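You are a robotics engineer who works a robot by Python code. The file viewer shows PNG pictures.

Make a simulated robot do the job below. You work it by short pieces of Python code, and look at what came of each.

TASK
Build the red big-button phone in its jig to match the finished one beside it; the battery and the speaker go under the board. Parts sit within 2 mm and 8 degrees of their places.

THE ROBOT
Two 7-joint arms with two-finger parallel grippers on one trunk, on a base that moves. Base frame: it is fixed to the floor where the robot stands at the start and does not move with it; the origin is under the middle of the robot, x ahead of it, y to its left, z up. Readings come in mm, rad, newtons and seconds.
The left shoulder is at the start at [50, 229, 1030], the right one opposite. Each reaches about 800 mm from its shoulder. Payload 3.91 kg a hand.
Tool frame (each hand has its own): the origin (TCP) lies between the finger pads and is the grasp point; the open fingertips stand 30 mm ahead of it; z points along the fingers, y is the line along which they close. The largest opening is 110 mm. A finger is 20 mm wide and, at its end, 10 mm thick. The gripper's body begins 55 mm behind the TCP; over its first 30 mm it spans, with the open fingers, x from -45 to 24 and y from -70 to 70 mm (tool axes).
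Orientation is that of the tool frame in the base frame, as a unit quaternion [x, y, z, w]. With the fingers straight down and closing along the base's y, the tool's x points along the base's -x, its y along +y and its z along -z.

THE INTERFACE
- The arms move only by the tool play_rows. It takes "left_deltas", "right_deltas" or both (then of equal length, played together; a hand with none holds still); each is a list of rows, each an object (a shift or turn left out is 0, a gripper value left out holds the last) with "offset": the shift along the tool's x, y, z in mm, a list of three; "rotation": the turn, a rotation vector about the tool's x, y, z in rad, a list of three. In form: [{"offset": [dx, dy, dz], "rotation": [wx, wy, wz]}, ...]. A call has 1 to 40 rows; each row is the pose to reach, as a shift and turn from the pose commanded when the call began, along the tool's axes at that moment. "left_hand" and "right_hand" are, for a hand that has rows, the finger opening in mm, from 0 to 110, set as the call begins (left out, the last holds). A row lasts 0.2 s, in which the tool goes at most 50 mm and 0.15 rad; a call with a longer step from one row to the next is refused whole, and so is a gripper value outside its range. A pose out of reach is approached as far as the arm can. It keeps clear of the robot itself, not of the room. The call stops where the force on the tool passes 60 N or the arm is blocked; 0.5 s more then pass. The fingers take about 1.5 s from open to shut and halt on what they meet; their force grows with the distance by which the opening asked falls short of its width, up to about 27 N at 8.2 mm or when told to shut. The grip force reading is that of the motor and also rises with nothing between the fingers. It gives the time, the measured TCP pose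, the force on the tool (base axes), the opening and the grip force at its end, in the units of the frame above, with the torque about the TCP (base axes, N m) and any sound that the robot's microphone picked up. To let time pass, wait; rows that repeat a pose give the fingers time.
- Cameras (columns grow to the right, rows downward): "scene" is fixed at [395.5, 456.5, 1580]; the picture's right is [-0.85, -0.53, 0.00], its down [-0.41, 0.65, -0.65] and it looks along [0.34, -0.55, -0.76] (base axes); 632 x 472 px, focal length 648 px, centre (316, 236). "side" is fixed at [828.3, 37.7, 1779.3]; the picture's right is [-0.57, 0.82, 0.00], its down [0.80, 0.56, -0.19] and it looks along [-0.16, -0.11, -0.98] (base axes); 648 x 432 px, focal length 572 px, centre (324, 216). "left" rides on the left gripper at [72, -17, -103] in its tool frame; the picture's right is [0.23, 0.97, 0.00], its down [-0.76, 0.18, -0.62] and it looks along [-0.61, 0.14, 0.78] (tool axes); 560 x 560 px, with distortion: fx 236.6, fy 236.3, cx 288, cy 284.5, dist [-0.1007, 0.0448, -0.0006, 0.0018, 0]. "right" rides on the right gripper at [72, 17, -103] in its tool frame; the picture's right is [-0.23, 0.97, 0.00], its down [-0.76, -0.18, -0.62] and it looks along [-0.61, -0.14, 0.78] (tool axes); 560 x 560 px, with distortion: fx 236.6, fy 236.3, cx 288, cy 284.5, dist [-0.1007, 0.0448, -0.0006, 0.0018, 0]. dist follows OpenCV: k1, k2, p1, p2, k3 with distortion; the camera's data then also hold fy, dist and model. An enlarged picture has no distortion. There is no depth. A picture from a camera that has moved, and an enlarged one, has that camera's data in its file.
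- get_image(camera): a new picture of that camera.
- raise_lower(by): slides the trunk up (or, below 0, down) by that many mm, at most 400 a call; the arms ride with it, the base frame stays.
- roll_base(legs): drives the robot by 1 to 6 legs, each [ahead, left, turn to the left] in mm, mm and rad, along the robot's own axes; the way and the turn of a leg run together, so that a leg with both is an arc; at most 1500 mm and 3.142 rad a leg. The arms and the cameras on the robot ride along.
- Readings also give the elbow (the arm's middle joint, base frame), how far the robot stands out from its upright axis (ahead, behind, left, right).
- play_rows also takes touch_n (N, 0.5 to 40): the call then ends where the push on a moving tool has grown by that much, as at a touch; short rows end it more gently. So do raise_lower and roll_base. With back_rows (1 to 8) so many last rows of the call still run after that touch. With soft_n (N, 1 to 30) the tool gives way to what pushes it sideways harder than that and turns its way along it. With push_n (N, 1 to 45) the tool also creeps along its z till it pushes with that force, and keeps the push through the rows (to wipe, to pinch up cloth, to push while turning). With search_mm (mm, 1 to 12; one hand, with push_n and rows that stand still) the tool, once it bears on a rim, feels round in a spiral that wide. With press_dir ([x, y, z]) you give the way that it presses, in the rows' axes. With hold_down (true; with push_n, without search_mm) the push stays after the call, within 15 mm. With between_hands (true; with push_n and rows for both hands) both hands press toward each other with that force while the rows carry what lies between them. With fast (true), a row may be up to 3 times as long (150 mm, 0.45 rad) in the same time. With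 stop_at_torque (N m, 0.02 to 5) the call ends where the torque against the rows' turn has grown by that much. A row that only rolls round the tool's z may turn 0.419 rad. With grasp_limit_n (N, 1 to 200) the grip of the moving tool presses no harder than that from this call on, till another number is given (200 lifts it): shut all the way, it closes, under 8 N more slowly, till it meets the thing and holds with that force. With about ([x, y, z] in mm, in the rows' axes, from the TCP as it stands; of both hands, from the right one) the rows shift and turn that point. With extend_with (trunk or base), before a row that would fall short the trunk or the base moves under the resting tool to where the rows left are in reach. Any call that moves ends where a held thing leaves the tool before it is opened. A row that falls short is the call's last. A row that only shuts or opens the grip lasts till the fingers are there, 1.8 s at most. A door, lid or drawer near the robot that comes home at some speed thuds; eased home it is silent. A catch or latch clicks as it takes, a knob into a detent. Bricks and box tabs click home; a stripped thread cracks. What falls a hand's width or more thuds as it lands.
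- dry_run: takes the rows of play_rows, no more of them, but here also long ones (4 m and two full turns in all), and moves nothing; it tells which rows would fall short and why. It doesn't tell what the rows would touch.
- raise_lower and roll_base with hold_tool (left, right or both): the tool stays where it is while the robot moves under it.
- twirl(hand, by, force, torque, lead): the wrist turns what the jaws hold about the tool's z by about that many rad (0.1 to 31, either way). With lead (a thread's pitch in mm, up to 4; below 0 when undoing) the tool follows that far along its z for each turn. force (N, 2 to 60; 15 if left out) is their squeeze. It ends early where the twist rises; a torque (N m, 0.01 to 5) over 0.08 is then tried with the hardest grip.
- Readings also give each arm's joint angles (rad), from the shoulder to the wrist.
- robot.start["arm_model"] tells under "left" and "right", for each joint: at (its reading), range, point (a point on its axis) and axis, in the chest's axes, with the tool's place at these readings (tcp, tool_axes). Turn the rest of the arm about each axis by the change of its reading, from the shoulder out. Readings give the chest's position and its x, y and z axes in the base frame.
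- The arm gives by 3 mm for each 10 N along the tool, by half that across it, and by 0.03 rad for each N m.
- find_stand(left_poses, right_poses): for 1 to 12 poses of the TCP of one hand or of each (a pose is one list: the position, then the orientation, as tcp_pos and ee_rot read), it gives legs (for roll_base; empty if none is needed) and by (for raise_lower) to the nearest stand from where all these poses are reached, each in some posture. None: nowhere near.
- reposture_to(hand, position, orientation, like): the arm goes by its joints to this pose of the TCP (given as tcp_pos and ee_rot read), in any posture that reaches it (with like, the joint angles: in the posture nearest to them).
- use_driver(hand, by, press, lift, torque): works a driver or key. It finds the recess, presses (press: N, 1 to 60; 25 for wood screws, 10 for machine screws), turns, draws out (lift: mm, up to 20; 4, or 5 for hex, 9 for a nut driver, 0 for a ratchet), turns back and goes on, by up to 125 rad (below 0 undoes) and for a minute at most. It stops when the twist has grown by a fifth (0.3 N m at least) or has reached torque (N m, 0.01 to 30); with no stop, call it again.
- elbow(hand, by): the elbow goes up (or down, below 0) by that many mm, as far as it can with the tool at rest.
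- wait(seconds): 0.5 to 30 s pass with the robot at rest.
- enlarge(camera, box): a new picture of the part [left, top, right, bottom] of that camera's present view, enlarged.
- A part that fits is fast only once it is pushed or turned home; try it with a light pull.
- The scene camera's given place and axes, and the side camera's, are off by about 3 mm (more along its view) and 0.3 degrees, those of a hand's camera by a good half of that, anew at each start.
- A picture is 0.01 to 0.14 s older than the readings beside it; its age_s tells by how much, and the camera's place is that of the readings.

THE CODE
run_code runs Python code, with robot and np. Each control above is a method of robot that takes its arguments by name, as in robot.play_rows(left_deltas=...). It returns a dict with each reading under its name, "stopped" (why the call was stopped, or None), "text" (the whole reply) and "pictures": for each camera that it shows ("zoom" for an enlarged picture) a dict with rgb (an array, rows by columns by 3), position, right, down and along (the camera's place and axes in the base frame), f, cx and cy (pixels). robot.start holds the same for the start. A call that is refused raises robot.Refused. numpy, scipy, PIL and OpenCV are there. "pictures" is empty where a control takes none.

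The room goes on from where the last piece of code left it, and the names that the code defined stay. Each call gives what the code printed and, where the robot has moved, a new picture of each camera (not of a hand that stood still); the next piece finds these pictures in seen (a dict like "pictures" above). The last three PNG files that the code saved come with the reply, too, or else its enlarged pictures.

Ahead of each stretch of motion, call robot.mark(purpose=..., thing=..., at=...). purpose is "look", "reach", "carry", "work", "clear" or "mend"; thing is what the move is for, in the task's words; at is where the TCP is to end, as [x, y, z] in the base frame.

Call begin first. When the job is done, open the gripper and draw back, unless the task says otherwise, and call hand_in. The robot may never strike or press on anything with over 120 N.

Request:
begin()

```text
The code runs in /workdir/runs/start0.
clock: 0.0
left_tcp_pos: [414.3, 158.6, 1054.5]
left_ee_rot: [0.0, 1.0, 0.0, 0.0]
left_force: [-0.6, -0.5, 0.6]
left_torque: [0.0, -0.04, -0.05]
left_finger_gap: 110.0
left_gripper_force: 0.1
left_joint angles: [1.864, 0.648, -1.251, 1.723, -1.234, 2.011, -1.951]
left_elbow: [297.5, 401.6, 1111.1]
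right_tcp_pos: [400.4, -117.8, 1143.2]
right_ee_rot: [0.001, 1.0, 0.001, 0.0]
right_force: [-0.3, 0.3, -0.6]
right_torque: [-0.04, 0.0, -0.01]
right_finger_gap: 110.1
right_gripper_force: 0.1
right_joint angles: [2.185, 0.489, -1.424, 1.489, -1.018, 2.011, -1.97]
right_elbow: [278.3, -357.6, 1192.8]
trunk travel left (down, up): [-250.0, 253.0]
robot x, y, heading: [-0.5, 1.2, 0.001]
stands out: [458.0, 295.0, 470.0, 423.0]
chest position: [0.5, -0.3, 1030.3]
chest axes: [[1.0, 0.0, 0.0], [0.0, 1.0, 0.0], [0.0, 0.0, 1.0]]
at 0 s; pictures: scene, right, left, side
```

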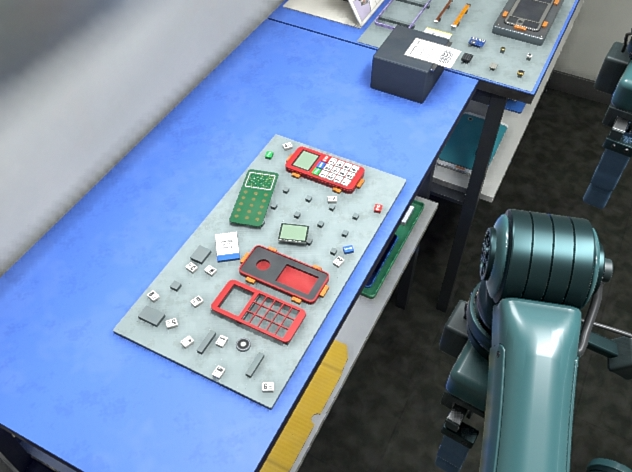

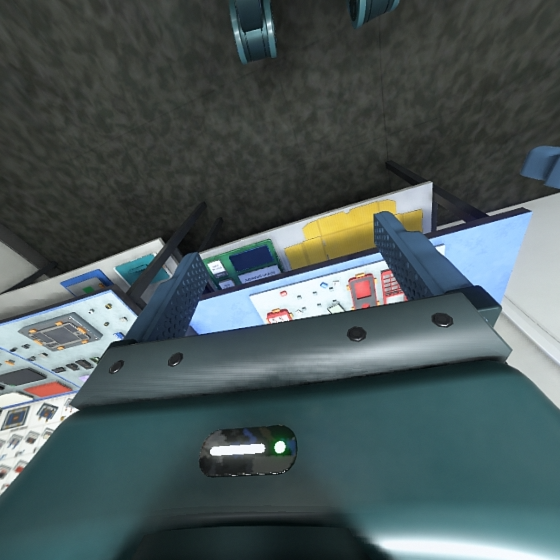

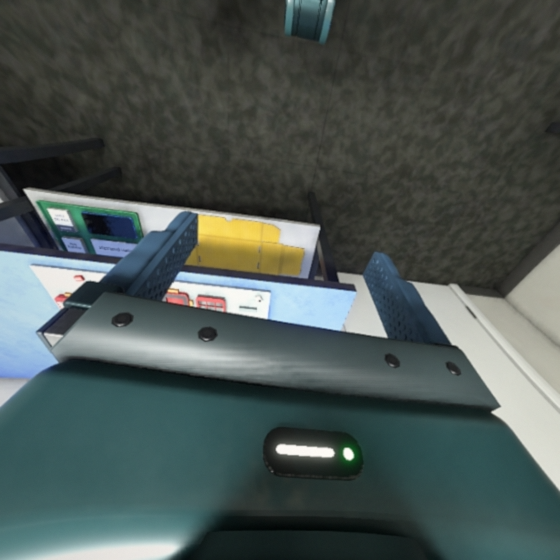

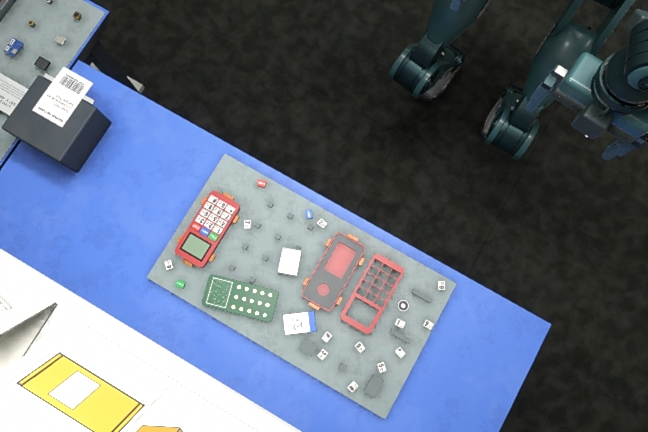

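```python
print(robot.start.keys())
print(robot.start['text'])
for k,v in robot.start['pictures'].items():
    print(k,{a:(b if a!='rgb' else b.shape) for a,b in v.items()})
print(robot.start['arm_model'])
r=robot.enlarge(camera='side',box=[140,145,460,425])
print(r['text']); z=r['pictures']['zoom']; print({a:(b if a!='rgb' else b.shape) for a,b in z.items()})
r=robot.enlarge(camera='scene',box=[105,125,415,415])
```

```text
dict_keys(['stopped', 'text', 'clock', 'left_tcp_pos', 'left_ee_rot', 'left_force', 'left_torque', 'left_finger_gap', 'left_gripper_force', 'left_joint angles', 'left_elbow', 'right_tcp_pos', 'right_ee_rot', 'right_force', 'right_torque', 'right_finger_gap', 'right_gripper_force', 'right_joint angles', 'right_elbow', 'trunk travel left (down, up)', 'robot x, y, heading', 'stands out', 'chest position', 'chest axes', 'pictures', 'arm_model'])
clock: 0.0
left_tcp_pos: [414.3, 158.6, 1054.5]
left_ee_rot: [0.0, 1.0, 0.0, 0.0]
left_force: [-0.6, -0.5, 0.6]
left_torque: [0.0, -0.04, -0.05]
left_finger_gap: 110.0
left_gripper_force: 0.1
left_joint angles: [1.864, 0.648, -1.251, 1.723, -1.234, 2.011, -1.951]
left_elbow: [297.5, 401.6, 1111.1]
right_tcp_pos: [400.4, -117.8, 1143.2]
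right_ee_rot: [0.001, 1.0, 0.001, 0.0]
right_force: [-0.3, 0.3, -0.6]
right_torque: [-0.04, 0.0, -0.01]
right_finger_gap: 110.1
right_gripper_force: 0.1
right_joint angles: [2.185, 0.489, -1.424, 1.489, -1.018, 2.011, -1.97]
right_elbow: [278.3, -357.6, 1192.8]
trunk travel left (down, up): [-250.0, 253.0]
robot x, y, heading: [-0.5, 1.2, 0.001]
stands out: [458.0, 295.0, 470.0, 423.0]
chest position: [0.5, -0.3, 1030.3]
chest axes: [[1.0, 0.0, 0.0], [0.0, 1.0, 0.0], [0.0, 0.0, 1.0]]
scene {'position': array([ 395.5,  456.5, 1580. ]), 'right': array([-0.846 , -0.5331,  0.    ]), 'down': array([-0.407 ,  0.6459, -0.6459]), 'along': array([ 0.3443, -0.5465, -0.7634]), 'f': 648.4, 'cx': 316.0, 'cy': 236.0, 'age_s': 0.055, 'rgb': (472, 632, 3)}
right {'position': array([ 327.9, -101.3, 1246.1]), 'right': array([0.2302, 0.9731, 0.0011]), 'down': array([ 0.76  , -0.1805,  0.6243]), 'along': array([ 0.6078, -0.1429, -0.7811]), 'f': 236.6, 'cx': 288.0, 'cy': 284.5, 'fy': 236.3, 'dist': array([-0.1007,  0.0448, -0.0006,  0.0018,  0.    ]), 'model': 'radial', 'age_s': 0.043, 'rgb': (560, 560, 3)}
left {'position': array([ 339.9,  141.1, 1156.7]), 'right': array([-2.291e-01,  9.734e-01, -3.000e-04]), 'down': array([0.7612, 0.1793, 0.6233]), 'along': array([ 0.6068,  0.1426, -0.782 ]), 'f': 236.6, 'cx': 288.0, 'cy': 284.5, 'fy': 236.3, 'dist': array([-0.1007,  0.0448, -0.0006,  0.0018,  0.    ]), 'model': 'radial', 'age_s': 0.047, 'rgb': (560, 560, 3)}
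side {'position': array([ 828.3,   37.7, 1779.3]), 'right': array([-0.5728,  0.8197,  0.    ]), 'down': array([ 0.8042,  0.5621, -0.1932]), 'along': array([-0.1583, -0.1107, -0.9812]), 'f': 572.1, 'cx': 324.0, 'cy': 216.0, 'age_s': 0.085, 'rgb': (432, 648, 3)}
{'left': {'at': [1.86488, 0.64787, -1.25192, 1.72229, -1.23395, 2.00992, -1.95163], 'range': [[-1.15192, 2.96706], [-0.40143, 2.56563], [-2.56563, 2.56563], [0.03491, 2.51327], [-2.86234, 2.86234], [-2.00713, 2.00713], [-3.00197, 3.00197]], 'point': [[50.0, 164.6, 0.0], [50.0, 229.0, 0.0], [121.0, 285.1, 21.5], [295.7, 400.9, 81.0], [344.6, 330.0, 127.8], [413.3, 158.7, 214.7], [413.3, 158.6, 159.7]], 'axis': [[0.0, -1.0, 0.0], [-0.2899, 0.0, 0.9571], [-0.7632, -0.6035, -0.2311], [0.4563, -0.2499, -0.854], [-0.3371, 0.8396, -0.4258], [0.928, 0.3725, -0.0002], [-0.0001, 0.0008, 1.0]], 'slides': [False, False, False, False, False, False, False], 'tcp': [413.4, 158.5, 24.7], 'tool_axes': [[-1.0, -0.0008, -0.0001], [-0.0008, 1.0, -0.0008], [0.0001, -0.0008, -1.0]]}, 'right': {'at': [2.18498, 0.48817, -1.42419, 1.48929, -1.017, 2.00992, -1.97013], 'range': [[-1.15192, 2.96706], [-0.40143, 2.56563], [-2.56563, 2.56563], [0.03491, 2.51327], [-2.86234, 2.86234], [-2.00713, 2.00713], [-3.00197, 3.00197]], 'point': [[50.0, -164.6, 0.0], [50.0, -229.0, 0.0], [117.1, -272.6, 47.3], [279.7, -356.9, 165.5], [327.4, -287.8, 216.0], [399.4, -117.9, 303.1], [399.5, -117.8, 248.1]], 'axis': [[0.0, -1.0, 0.0], [0.5763, 0.0, -0.8173], [0.7218, -0.4691, 0.5089], [-0.626, -0.1289, 0.769], [0.3529, 0.8326, 0.4269], [-0.9207, 0.3903, -0.0002], [0.001, 0.0016, -1.0]], 'slides': [False, False, False, False, False, False, False], 'tcp': [399.6, -117.6, 113.1], 'tool_axes': [[-1.0, 0.0017, -0.001], [0.0017, 1.0, 0.0016], [0.001, 0.0016, -1.0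]]}}
1.54 times; it has an f, cx and cy of its own
{'position': array([ 828.3,   37.7, 1779.3]), 'right': array([-0.5728,  0.8197,  0.    ]), 'down': array([ 0.8042,  0.5621, -0.1932]), 'along': array([-0.1583, -0.1107, -0.9812]), 'f': 882.6, 'cx': 361.0, 'cy': 109.5, 'age_s': 0.085, 'rgb': (432, 648, 3)}
at 0 s; pictures: 002_zoom.png, 003_zoom.png
```

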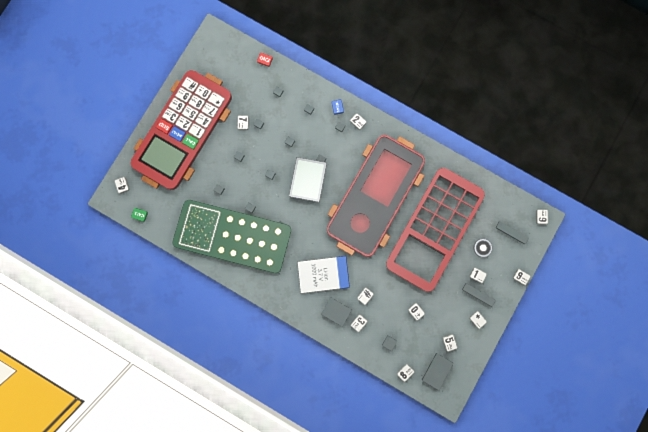

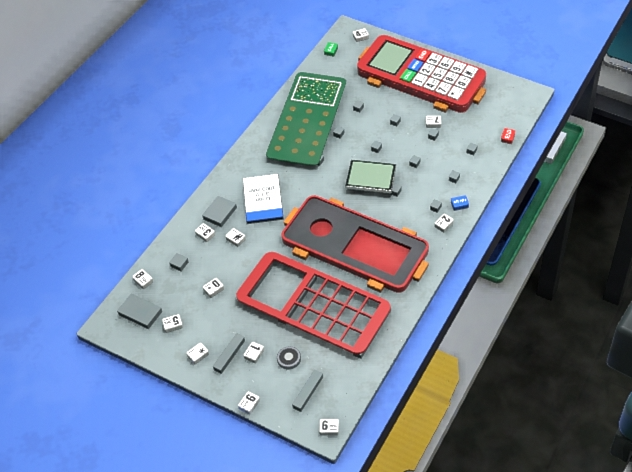

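```python
from PIL import Image
import cv2
def zoom(cam,box,name=None):
    r=robot.enlarge(camera=cam,box=box); z=r['pictures']['zoom']
    if name: Image.fromarray(z['rgb']).save(name)
    return z
Z={}
Z['s1']=zoom('side',[155,180,275,280],'s1.png')
Z['s2']=zoom('side',[280,225,420,340],'s2.png')
Z['s3']=zoom('side',[290,290,440,405],'s3.png')
```

```text
at 0 s; pictures: s1.png, s2.png, s3.png
```

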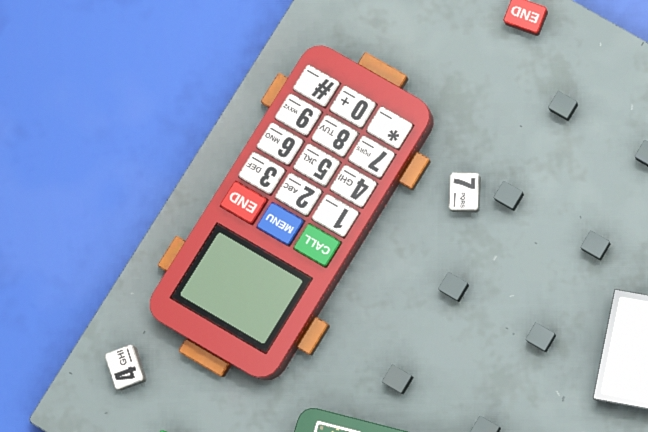

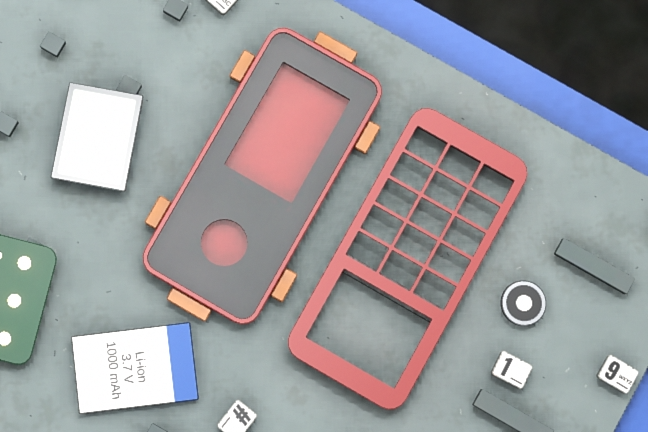

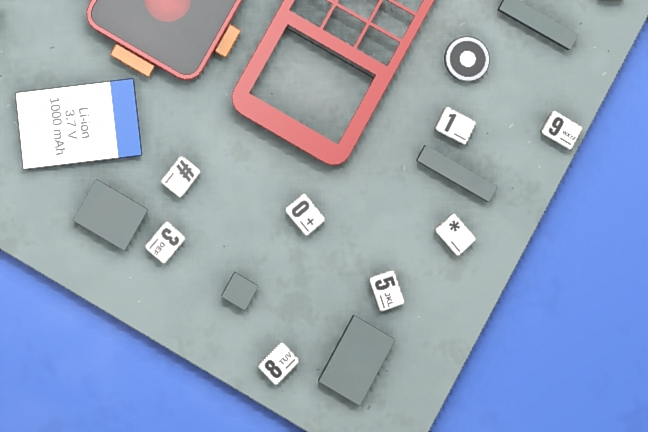

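```python
Z['c1']=zoom('scene',[255,130,385,220],'c1.png')
Z['c2']=zoom('scene',[200,215,340,330],'c2.png')
Z['c3']=zoom('scene',[135,280,295,400],'c3.png')
```

```text
at 0 s; pictures: c1.png, c2.png, c3.png
```

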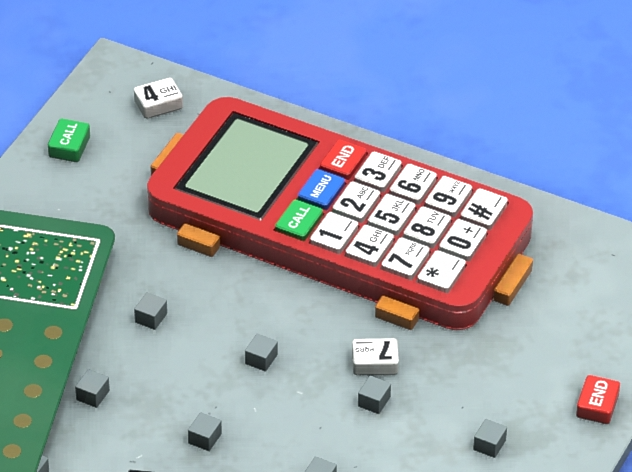

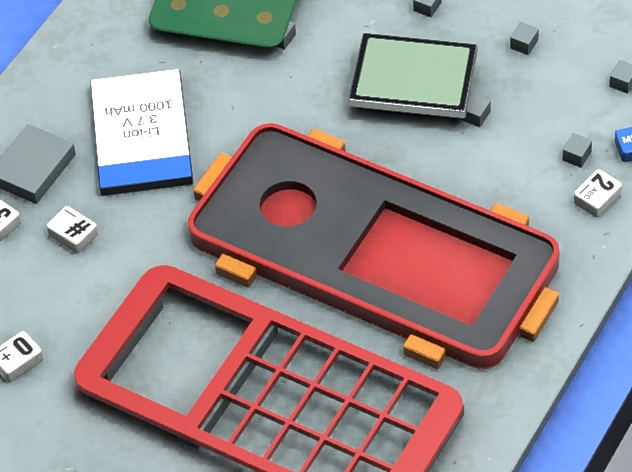

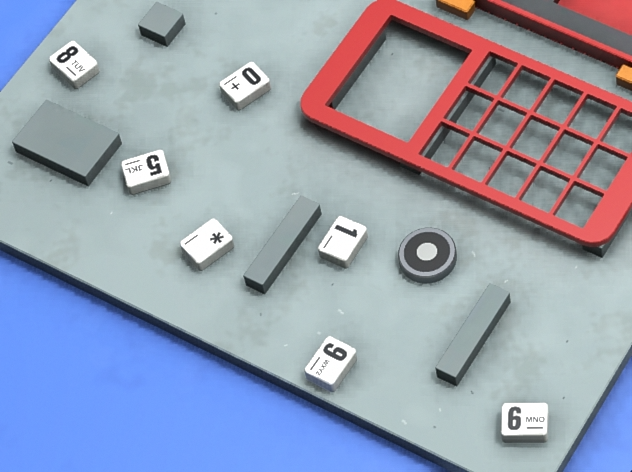

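```python
import os, pickle
S=6
def mosaic(cam,x0,y0,x1,y1):
    base=robot.start['pictures'][cam]
    H,W=base['rgb'].shape[:2]
    bw,bh=W/S,H/S
    out=np.zeros((int((y1-y0)*S),int((x1-x0)*S),3),np.uint8)
    F=base['f']*S; CX=(base['cx']-x0)*S; CY=(base['cy']-y0)*S
    y=y0
    info=[]
    while y<y1:
        x=x0
        while x<x1:
            z=robot.enlarge(camera=cam,box=[x,y,x+bw,y+bh])['pictures']['zoom']
            s=F/z['f']
            M=np.array([[s,0,CX-s*z['cx']],[0,s,CY-s*z['cy']]])
            info.append((z['f'],z['cx'],z['cy'],s,M[0,2],M[1,2]))
            w=cv2.warpAffine(z['rgb'],M,(out.shape[1],out.shape[0]),flags=cv2.INTER_LINEAR)
            m=cv2.warpAffine(np.full(z['rgb'].shape[:2],255,np.uint8),M,(out.shape[1],out.shape[0]),flags=cv2.INTER_LINEAR)>254
            out[m]=w[m]
            x+=bw-4
        y+=bh-4
    d=dict(rgb=out,f=F,cx=CX,cy=CY,position=base['position'],right=base['right'],down=base['down'],along=base['along'])
    return d,info
MS,info=mosaic('side',140,148,464,424)
print(info[:3])
MC,info=mosaic('scene',108,130,412,412)
print(info[:3])
Image.fromarray(MS['rgb']).save('MS.png'); Image.fromarray(MC['rgb']).save('MC.png')
print(os.getcwd(),MS['rgb'].shape,MC['rgb'].shape)
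```

```text
Traceback (most recent call last):
  File "code4", line 26, in <module>
    MS,info=mosaic('side',140,148,464,424)
            ~~~~~~^^^^^^^^^^^^^^^^^^^^^^^^
  File "code4", line 15, in mosaic
    z=robot.enlarge(camera=cam,box=[x,y,x+bw,y+bh])['pictures']['zoom']
      ~~~~~~~~~~~~~^^^^^^^^^^^^^^^^^^^^^^^^^^^^^^^^
Refused: 492.0 is not a number from 0 to 432
at 0 s; pictures: 023_zoom.png, 024_zoom.png, 025_zoom.png
```

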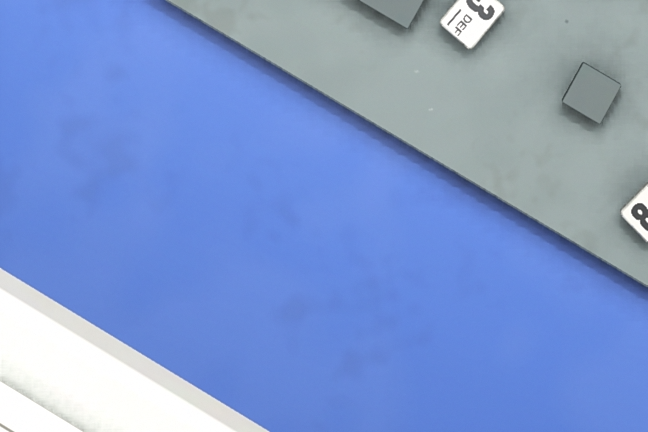

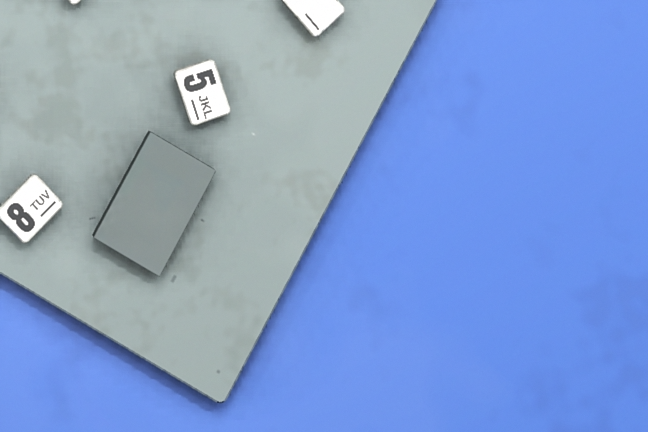

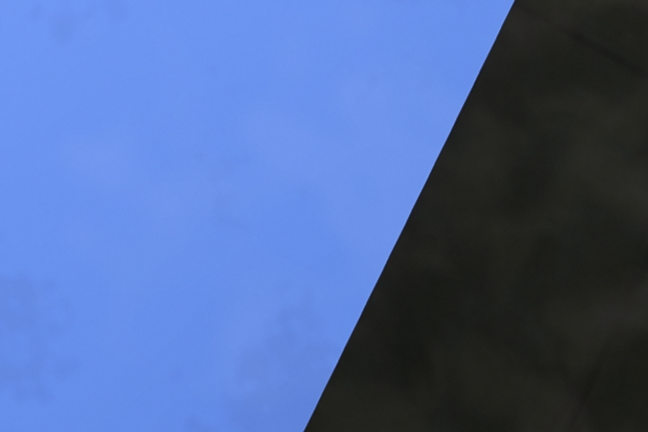

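```python
def mosaic(cam,x0,y0,x1,y1):
    base=robot.start['pictures'][cam]
    H,W=base['rgb'].shape[:2]
    bw,bh=W/S,H/S
    out=np.zeros((int((y1-y0)*S),int((x1-x0)*S),3),np.uint8)
    F=base['f']*S; CX=(base['cx']-x0)*S; CY=(base['cy']-y0)*S
    nx=max(1,int(np.ceil((x1-x0-bw)/(bw-3)))+1); ny=max(1,int(np.ceil((y1-y0-bh)/(bh-3)))+1)
    xs=np.round(np.linspace(x0,max(x0,x1-bw),nx)); ys=np.round(np.linspace(y0,max(y0,y1-bh),ny))
    info=[]
    for y in ys:
        for x in xs:
            z=robot.enlarge(camera=cam,box=[float(x),float(y),float(x+bw),float(min(H,y+bh))])['pictures']['zoom']
            s=F/z['f']
            M=np.array([[s,0,(CX-.5)-s*(z['cx']-.5)],[0,s,(CY-.5)-s*(z['cy']-.5)]])
            info.append((z['f'],z['cx'],z['cy'],s,M[0,2],M[1,2]))
            w=cv2.warpAffine(z['rgb'],M,(out.shape[1],out.shape[0]),flags=cv2.INTER_LINEAR)
            m=cv2.warpAffine(np.full(z['rgb'].shape[:2],255,np.uint8),M,(out.shape[1],out.shape[0]),flags=cv2.INTER_LINEAR)>254
            out[m]=w[m]
    d=dict(rgb=out,f=F,cx=CX,cy=CY,position=base['position'],right=base['right'],down=base['down'],along=base['along'])
    return d,info
MS,info=mosaic('side',140,148,464,424)
print(info[:3])
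MC,info=mosaic('scene',108,130,412,412)
print(info[:3])
Image.fromarray(MS['rgb']).save('MS.png'); Image.fromarray(MC['rgb']).save('MC.png')
print(os.getcwd(),MS['rgb'].shape,MC['rgb'].shape)
```

```text
[(3432.5, 1104.0, 408.0, 1.000029133284778, np.float64(-0.03214857975240193), np.float64(-0.011871813547031707)), (3432.5, 672.0, 408.0, 1.000029133284778, np.float64(431.98043699927166), np.float64(-0.011871813547031707)), (3432.5, 240.0, 408.0, 1.000029133284778, np.float64(863.9930225782957), np.float64(-0.011871813547031707))]
[(3888.8, 1247.7, 635.7, 1.000411437975725, np.float64(-0.21314544332426522), np.float64(0.03865459781945901)), (3888.8, 654.0, 635.7, 1.000411437975725, np.float64(593.7311252828638), np.float64(0.03865459781945901)), (3888.8, 54.2, 635.7, 1.000411437975725, np.float64(1193.7779057807036), np.float64(0.03865459781945901))]
/workdir/runs/start0 (1656, 1944, 3) (1692, 1824, 3)
at 0 s; pictures: MS.png, MC.png
```

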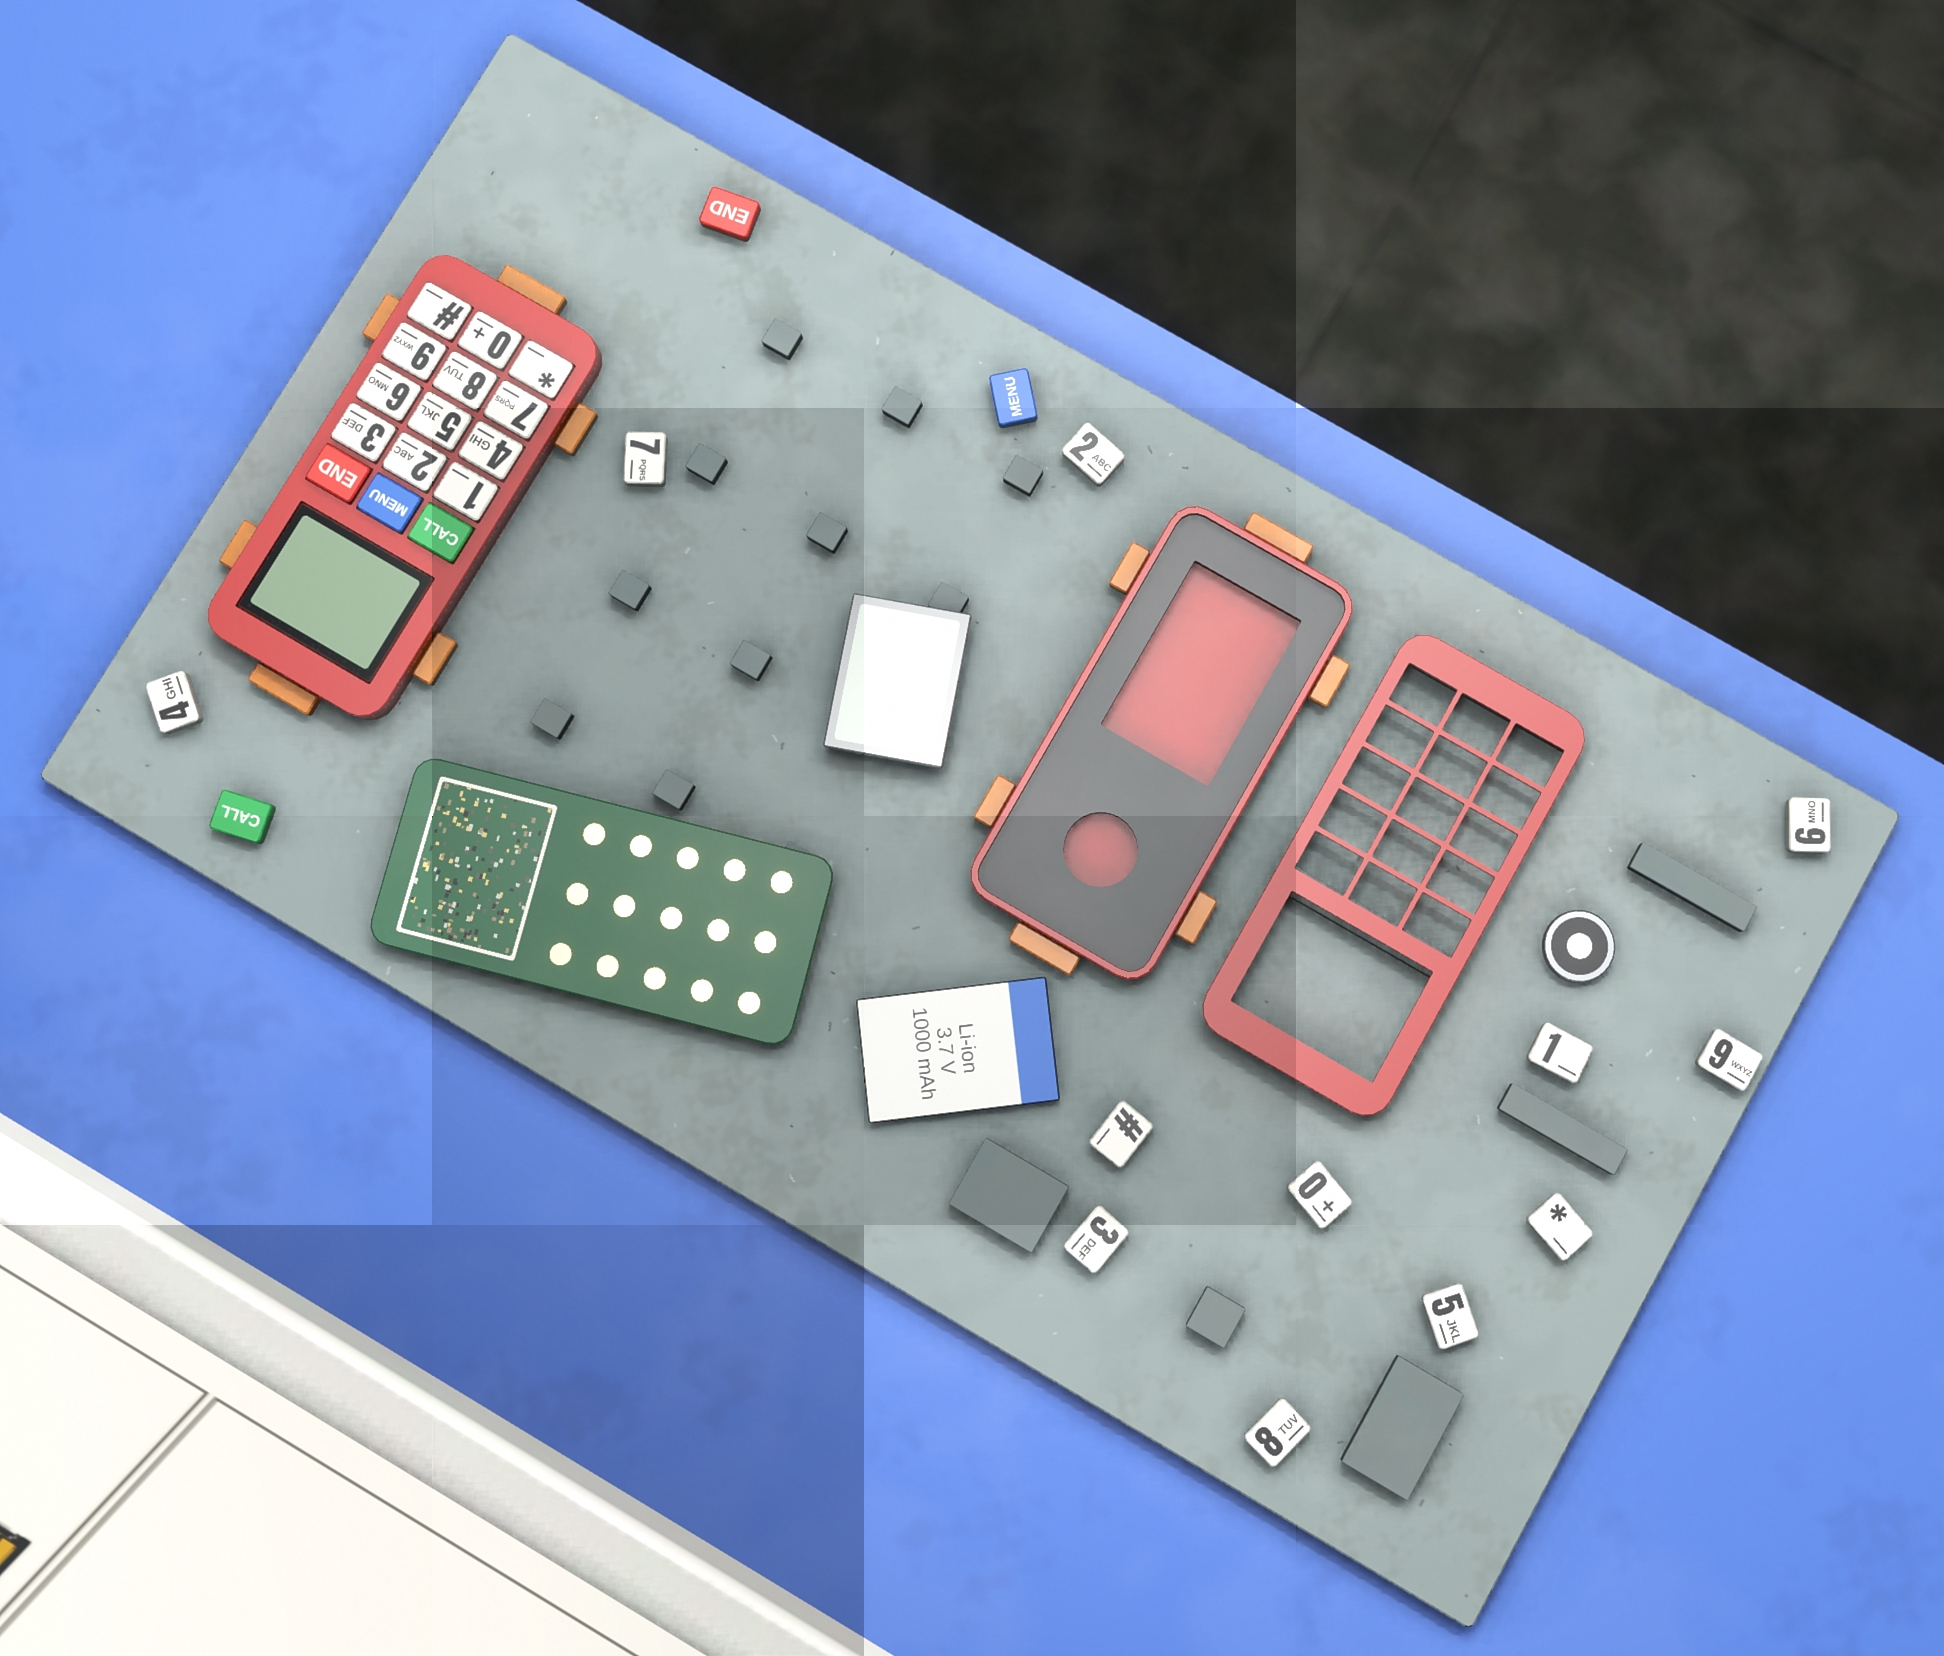

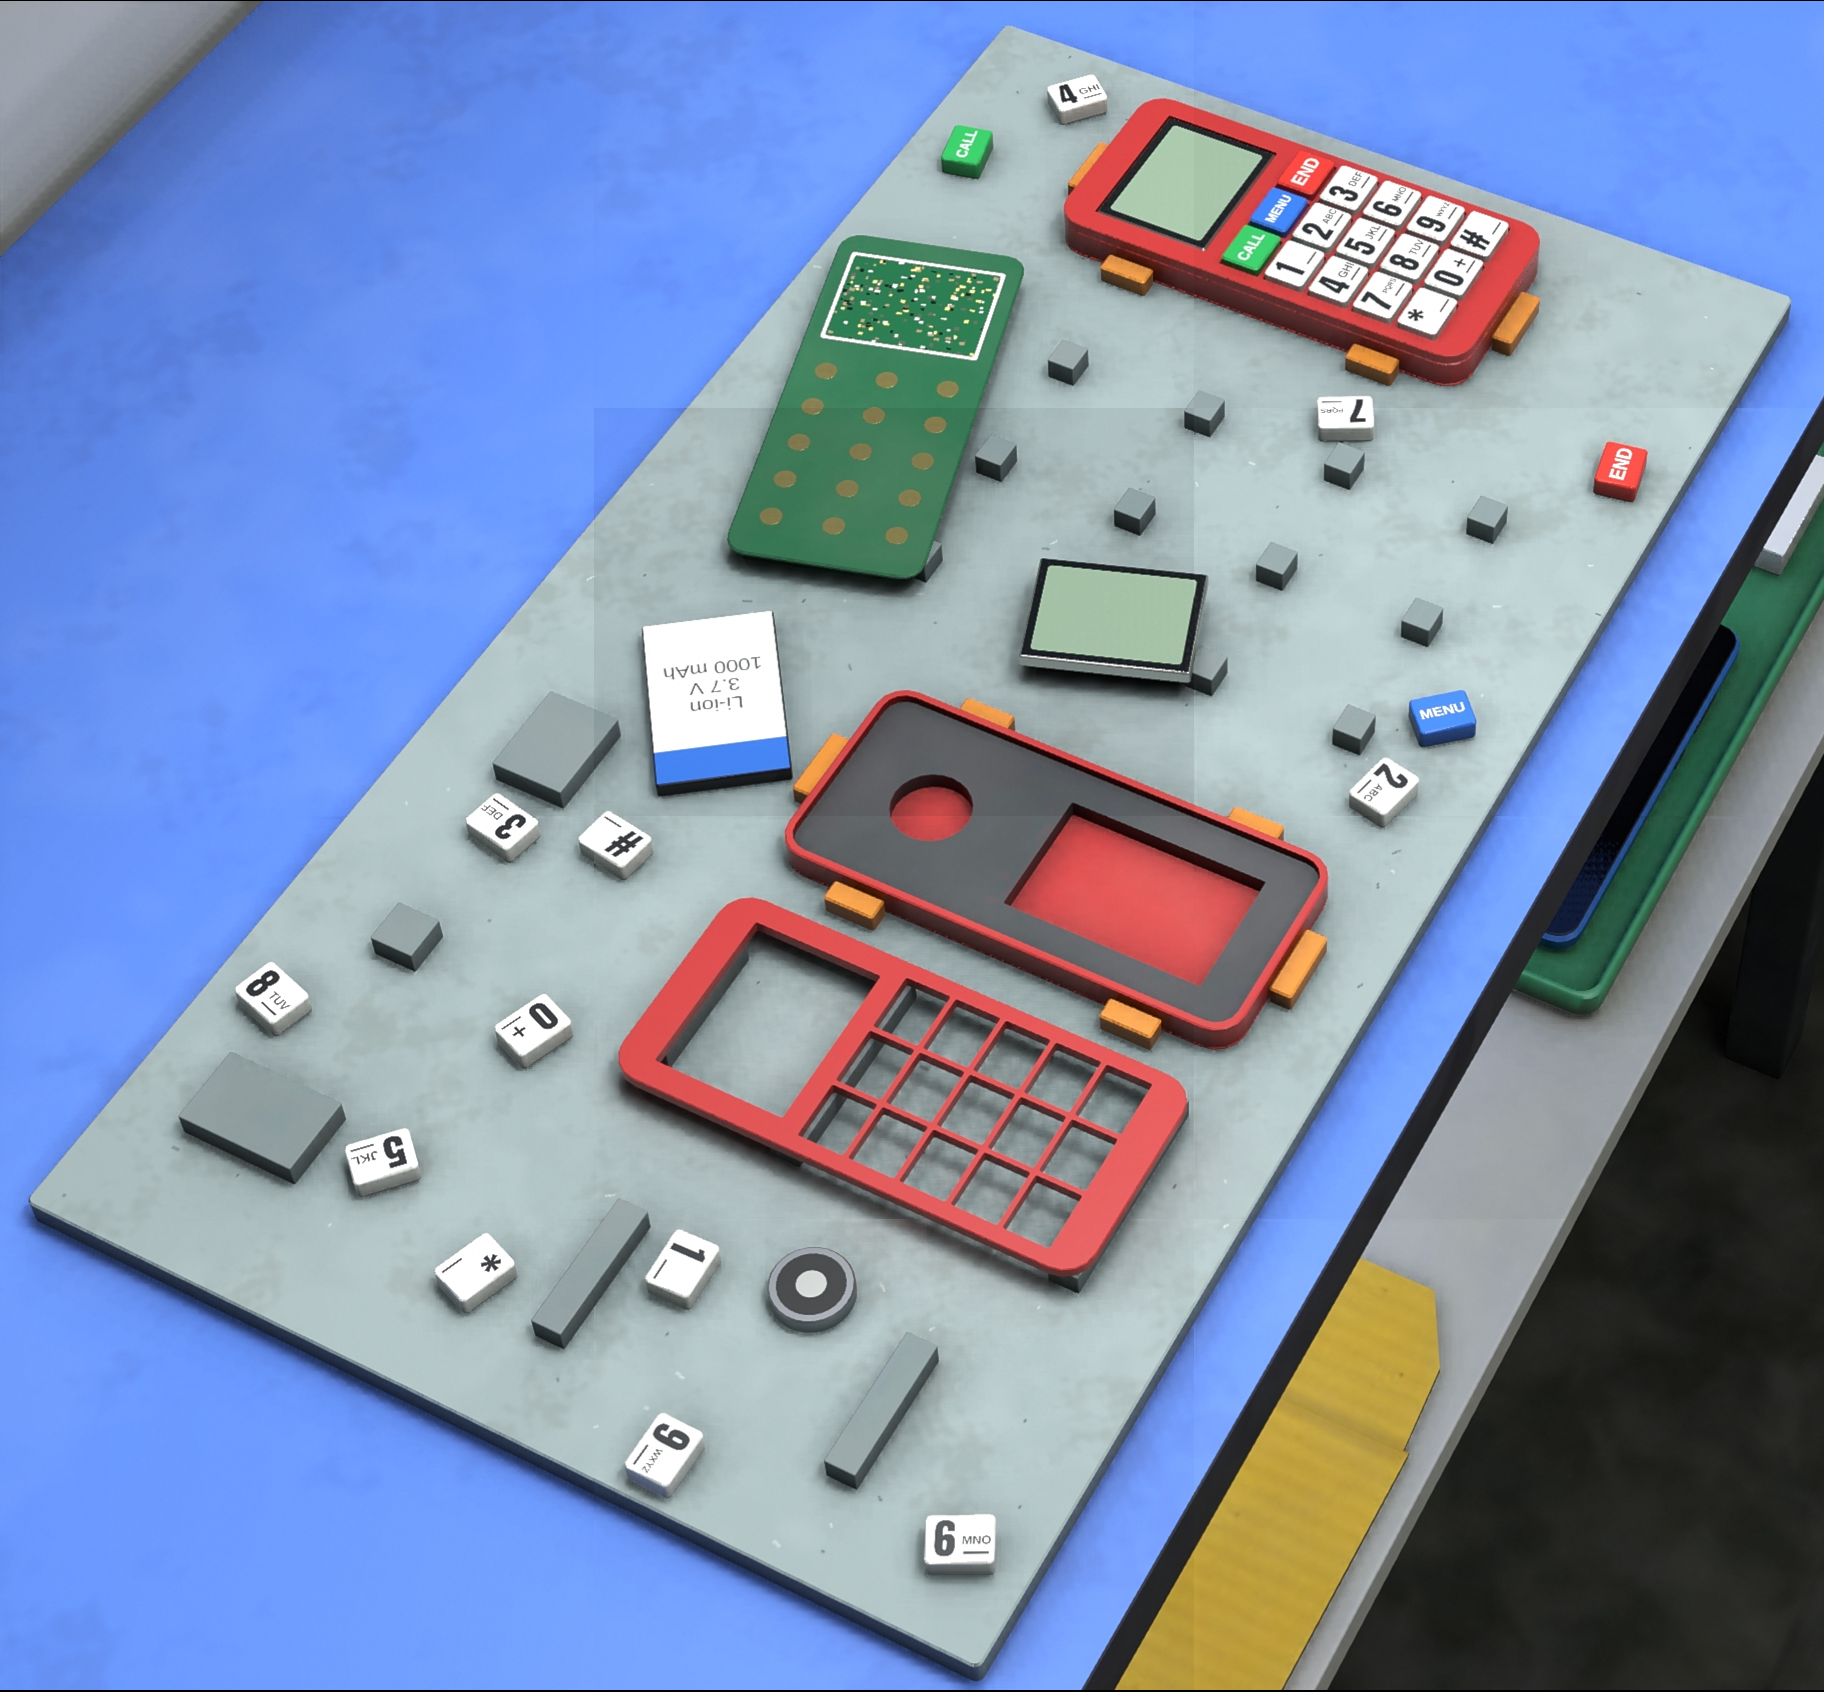

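```python
from scipy.spatial.transform import Rotation as R
from scipy.optimize import least_squares
np.set_printoptions(precision=2,suppress=True,linewidth=160)
def axes(c):
    A=np.array([c['right'],c['down'],c['along']],float)
    U,_,Vt=np.linalg.svd(A); return U@Vt
def ray(c,uv):
    d=np.array([(uv[0]+.5-c['cx'])/c['f'],(uv[1]+.5-c['cy'])/c['f'],1.0])@axes(c)
    return np.array(c['position'],float),d/np.linalg.norm(d)
def proj(c,P):
    P=np.atleast_2d(P); q=(P-c['position'])@axes(c).T
    x=q[:,0]/q[:,2]; y=q[:,1]/q[:,2]
    if c.get('dist') is not None:
        k1,k2,p1,p2,k3=c['dist']; r2=x*x+y*y; g=1+k1*r2+k2*r2*r2+k3*r2**3
        x,y=x*g+2*p1*x*y+p2*(r2+2*x*x), y*g+p1*(r2+2*y*y)+2*p2*x*y
    return np.stack([x*c['f']+c['cx']-.5,y*c.get('fy',c['f'])+c['cy']-.5],1)
def onz(c,uv,z):
    o,d=ray(c,uv); return o+d*(z-o[2])/d[2]
def tri(*obs):
    A=np.zeros((3,3)); b=np.zeros(3); L=[]
    for c,uv in obs:
        o,d=ray(c,uv); M=np.eye(3)-np.outer(d,d); A+=M; b+=M@o; L.append((M,o))
    P=np.linalg.solve(A,b)
    return P,np.array([np.linalg.norm(M@(P-o)) for M,o in L])
pairs={'m1':((511,35),(1789,299)),'m2':((42,774),(1008,26)),'m3':((1897,815),(980,1667)),'m4':((1471,1626),(29,1200)),
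'b1':((594,834),(947,389)),'b5':((781,882),(896,535)),'b11':((560,954),(825,371)),'b15':((749,1002),(771,516)),
'bo1':((441,778),(1005,274)),'bo2':((556,806),(976,359)),'bo3':((513,959),(822,337)),'bo4':((398,930),(853,254)),
'spk':((1579,945),(812,1283)),
'bat1':((857,999),(772,611)),'bat2':((1045,978),(791,767)),'bat3':((1059,1099),(657,785)),'bat4':((870,1122),(642,628)),
'scr1':((854,594),(1208,575)),'scr2':((970,615),(1191,671)),'scr3':((941,766),(1021,654)),'scr4':((825,745),(1042,559)),
'pk1':((1195,561),(1265,882)),'pk4':((1101,724),(1073,803)),'pk3':((1209,786),(1005,903)),'pk2':((1301,621),(1202,985)),
'cw1':((1292,891),(880,977)),'cw2':((1433,972),(785,1116)),'cw3':((1372,1083),(657,1062)),'cw4':((1231,1001),(757,923)),
'ck1':((1409,663),(1152,1085)),'ck2':((1565,751),(1050,1248)),
'fs1':((302,501),(1277,151)),'fs2':((434,579),(1204,250)),'fs3':((371,685),(1096,211)),'fs4':((236,606),(1168,116)),
'k6':((1809,825),(960,1538)),'k8':((1277,1432),(272,993)),'k4':((173,702),(1077,94)),'kE':((729,211),(1621,466)),
'fk1':((465,491),(1294,263)),'fk#':((438,311),(1480,234)),
'blk':((1216,1316),(407,929)),'post':((781,337),(1487,513))}
for k,(a,b) in pairs.items():
    P,e=tri((MS,a),(MC,b)); print(k,P,e)
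```

```text
m1 [ 680.11 -278.25  811.26] [0.34 0.34]
m2 [ 929.16 -256.09  812.26] [0.27 0.27]
m3 [639.04 177.78 809.  ] [0.78 0.78]
m4 [888.89 200.39 811.59] [0.13 0.13]
b1 [ 853.49 -117.53  820.44] [0.29 0.29]
b5 [834.43 -67.17 820.37] [0.3 0.3]
b11 [ 885.39 -105.53  820.36] [0.22 0.22]
b15 [866.02 -55.09 820.44] [0.27 0.27]
bo1 [ 865.26 -161.86  820.74] [0.54 0.54]
bo2 [ 853.27 -130.84  820.57] [0.35 0.35]
bo3 [ 893.83 -115.44  820.37] [0.35 0.35]
bo4 [ 905.7  -146.23  820.42] [0.34 0.34]
spk [721.56 123.98 815.83] [0.4 0.4]
bat1 [848.45 -31.45 816.4 ] [0.21 0.21]
bat2 [813.76   7.64 816.57] [0.54 0.54]
bat3 [838.54  29.82 816.44] [0.36 0.36]
bat4 [873.45  -9.08 816.21] [0.22 0.22]
scr1 [757.39 -97.61 821.89] [0.59 0.59]
scr2 [743.46 -67.48 822.59] [0.8 0.8]
scr3 [782.82 -49.39 822.63] [0.51 0.51]
scr4 [796.62 -79.29 822.07] [0.43 0.43]
pk1 [694.17 -24.56 817.6 ] [0.54 0.54]
pk4 [747.31 -19.88 817.57] [0.49 0.49]
pk3 [744.14  14.69 817.88] [0.66 0.66]
pk2 [690.9    9.49 817.5 ] [0.8 0.8]
cw1 [755.29  50.22 821.14] [0.44 0.44]
cw2 [751.08  94.26 821.47] [0.82 0.82]
cw3 [785.68  97.53 820.5 ] [0.58 0.58]
cw4 [789.6   53.29 821.3 ] [0.58 0.58]
ck1 [684.01  41.28 820.78] [0.54 0.54]
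ck2 [679.48  90.61 821.17] [0.71 0.71]
fs1 [ 825.25 -240.07  825.4 ] [0.65 0.65]
fs2 [ 821.74 -196.4   824.13] [0.51 0.51]
fs3 [ 855.52 -192.76  824.76] [0.67 0.67]
fs4 [ 859.79 -237.06  824.45] [0.3 0.3]
k6 [657.09 158.21 816.46] [0.54 0.54]
k8 [877.04 128.82 816.91] [0.18 0.18]
k4 [ 891.55 -236.95  817.72] [0.44 0.44]
kE [ 687.28 -193.03  816.55] [0.3 0.3]
fk1 [ 796.85 -203.84  825.94] [0.41 0.41]
fk# [ 759.57 -241.75  825.21] [0.54 0.54]
blk [861.35  97.91 818.25] [0.35 0.35]
post [ 708.87 -158.7   817.25] [0.37 0.37]
at 0 s; pictures: none, as the robot has not moved
```

```python
P0=robot.start['pictures']
sd=P0['side']; sc=P0['scene']
for uv in [(425,70),(410,95),(395,75),(512,125),(500,152),(520,157)]:
    print(uv,[onz(sd,uv,z) for z in (0,100,200)])
print('table edge',onz(sd,(550,325),805),onz(sd,(85,65),805))
def undist(c,uv):
    K=np.array([[c['f'],0,c['cx']-.5],[0,c['fy'],c['cy']-.5],[0,0,1]])
    p=cv2.undistortPoints(np.array([[uv]],float),K,np.array(c['dist']))[0,0]
    return p
_ray=ray
def ray(c,uv):
    if c.get('dist') is not None:
        p=undist(c,uv); d=np.array([p[0],p[1],1.0])@axes(c)
        return np.array(c['position'],float),d/np.linalg.norm(d)
    return _ray(c,uv)
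L=P0['left']; Rr=P0['right']
print('shelf corner',tri((L,(319,225)),(Rr,(432,182))))
print('shelf corner2',tri((L,(24,188)),(sc,(438,203))))
print('leg foot',onz(L,(312,193),0),onz(Rr,(388,162),0),onz(Rr,(205,203),0))
print('wheel',onz(L,(308,40),50),onz(Rr,(255,60),50),onz(Rr,(375,22),50))
def qdown(yaw):
    return (R.from_euler('z',yaw)*R.from_quat([0,1,0,0])).as_quat()
lp=[list(p)+list(qdown(0)) for p in [(877,129,845),(657,158,845),(740,0,845),(850,0,900)]]
rp=[list(p)+list(qdown(0)) for p in [(891,-237,845),(687,-193,845),(740,0,845),(870,-100,900)]]
print(robot.find_stand(left_poses=lp,right_poses=rp)['text'])
a=zoom('side',[370,0,648,185],'a.png'); b=zoom('scene',[330,100,632,472],'b.png'); c=zoom('right',[150,0,450,300],'c.png')
```

```text
(425, 70) [array([ -58.45, -168.86,    0.  ]), array([  -8.61, -157.25,  100.  ]), array([  41.23, -145.65,  200.  ])]
(410, 95) [array([  44.42, -161.2 ,    0.  ]), array([  88.47, -150.02,  100.  ]), array([ 132.53, -138.84,  200.  ])]
(395, 75) [array([  13.79, -241.04,    0.  ]), array([  59.57, -225.37,  100.  ]), array([ 105.35, -209.7 ,  200.  ])]
(512, 125) [array([-59.46, 169.62,   0.  ]), array([ -9.56, 162.2 , 100.  ]), array([ 40.33, 154.79, 200.  ])]
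(500, 152) [array([ 41.62, 185.67,  -0.  ]), array([ 85.83, 177.35, 100.  ]), array([130.05, 169.04, 200.  ])]
(520, 157) [array([ 18.95, 247.53,   0.  ]), array([ 64.43, 235.74, 100.  ]), array([109.92, 223.94, 200.  ])]
table edge [607.06 345.27 805.  ] [ 691.02 -590.91  805.  ]
shelf corner (array([629.63, 311.02, 459.17]), array([3.59, 3.59]))
shelf corner2 (array([ 713.57, -594.23,  446.27]), array([2.45, 2.45]))
leg foot [661.84 337.94   0.  ] [665.79 325.16   0.  ] [ 650.3  -633.64    0.  ]
wheel [154.82 166.71  50.  ] [ 167.77 -190.78   50.  ] [179.15 249.61  50.  ]
legs: [[300.0, 0.0, 0.0]]
by: 0.0
at 0 s; pictures: scene, side, a.png, b.png, c.png
```

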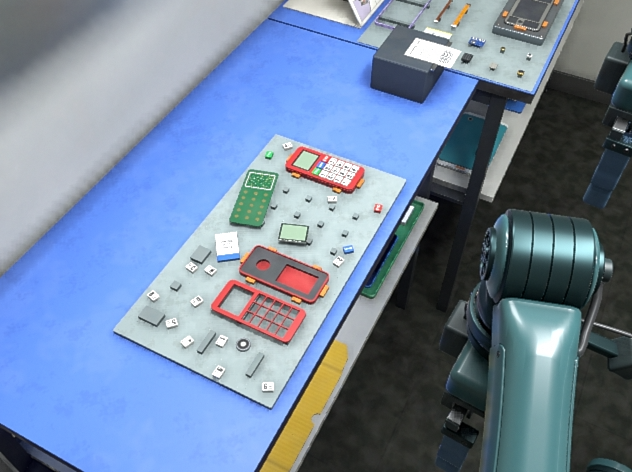

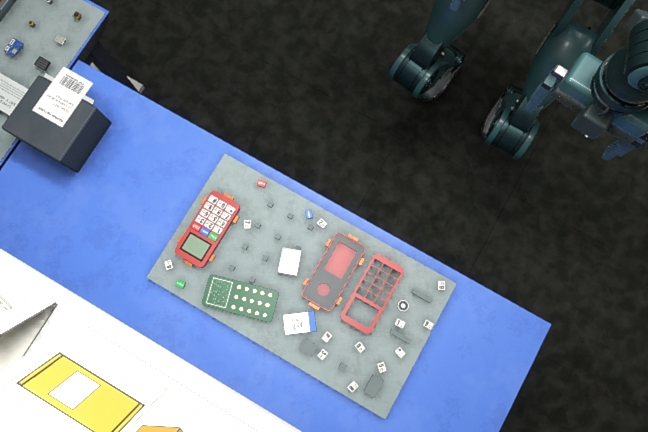

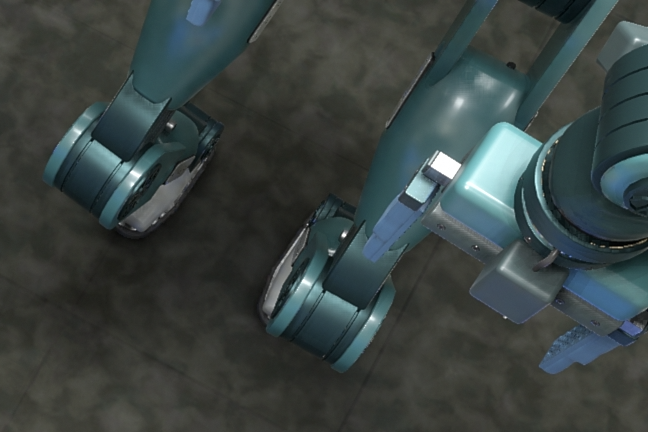

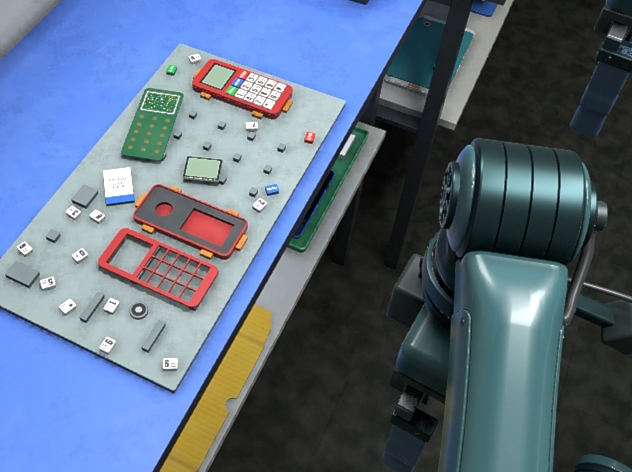

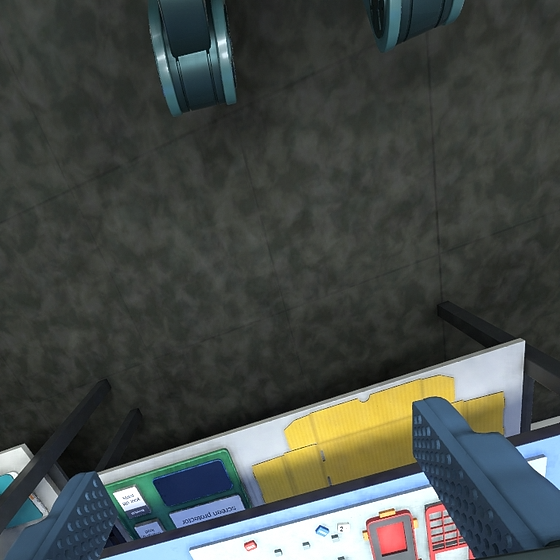

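```python
from scipy.ndimage import map_coordinates, gaussian_filter1d
def rot2(a): return np.array([[np.cos(a),-np.sin(a)],[np.sin(a),np.cos(a)]])
# ortho view: picture up = local +x, picture left = local +y
def ortho(c,cen,yaw,z,hx,hy,s=10):
    xs=hx-(np.arange(int(2*hx*s))+.5)/s; ys=hy-(np.arange(int(2*hy*s))+.5)/s
    X,Y=np.meshgrid(xs,ys,indexing='ij')
    P=np.stack([X.ravel(),Y.ravel()],1)@rot2(yaw).T+np.array(cen[:2])
    uv=proj(c,np.c_[P,np.full(len(P),z)]).astype(np.float32)
    return cv2.remap(c['rgb'],uv[:,0].reshape(X.shape),uv[:,1].reshape(X.shape),cv2.INTER_CUBIC)
def save(name,*ims,axis=1):
    ims=list(ims)
    if axis==1:
        H=max(i.shape[0] for i in ims); ims=[np.pad(i,((0,H-i.shape[0]),(0,4),(0,0))) for i in ims]
    else:
        W=max(i.shape[1] for i in ims); ims=[np.pad(i,((0,4),(0,W-i.shape[1]),(0,0))) for i in ims]
    Image.fromarray(np.concatenate(ims,axis)).save(name)
yaw0=np.arctan2(22.3,249.5); print(np.degrees(yaw0))
save('a.png',ortho(MS,(745,-3),yaw0,819,75,40,8),ortho(MS,(806,-222),yaw0,824,75,40,8),ortho(MS,(735,72),yaw0,821,75,40,8))
zz=[zoom('scene',[280,155,325,189]),zoom('scene',[325,165,370,199]),zoom('scene',[235,250,280,284]),zoom('scene',[290,275,335,309])]
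Image.fromarray(np.concatenate([np.concatenate([zz[0]['rgb'],zz[1]['rgb']],1),np.concatenate([zz[2]['rgb'],zz[3]['rgb']],1)],0)).save('b.png')
zz=[zoom('scene',[205,285,250,319]),zoom('scene',[265,315,310,349]),zoom('scene',[272,217,317,251]),zoom('scene',[225,200,270,234])]
Image.fromarray(np.concatenate([np.concatenate([zz[0]['rgb'],zz[1]['rgb']],1),np.concatenate([zz[2]['rgb'],zz[3]['rgb']],1)],0)).save('c.png')
print(tri((sd,(412,80)),(Rr,(255,50))))
```

```text
5.107454030939897
(array([ 198.8 , -144.  ,  428.66]), array([12.92, 12.92]))
at 0 s; pictures: a.png, b.png, c.png
```

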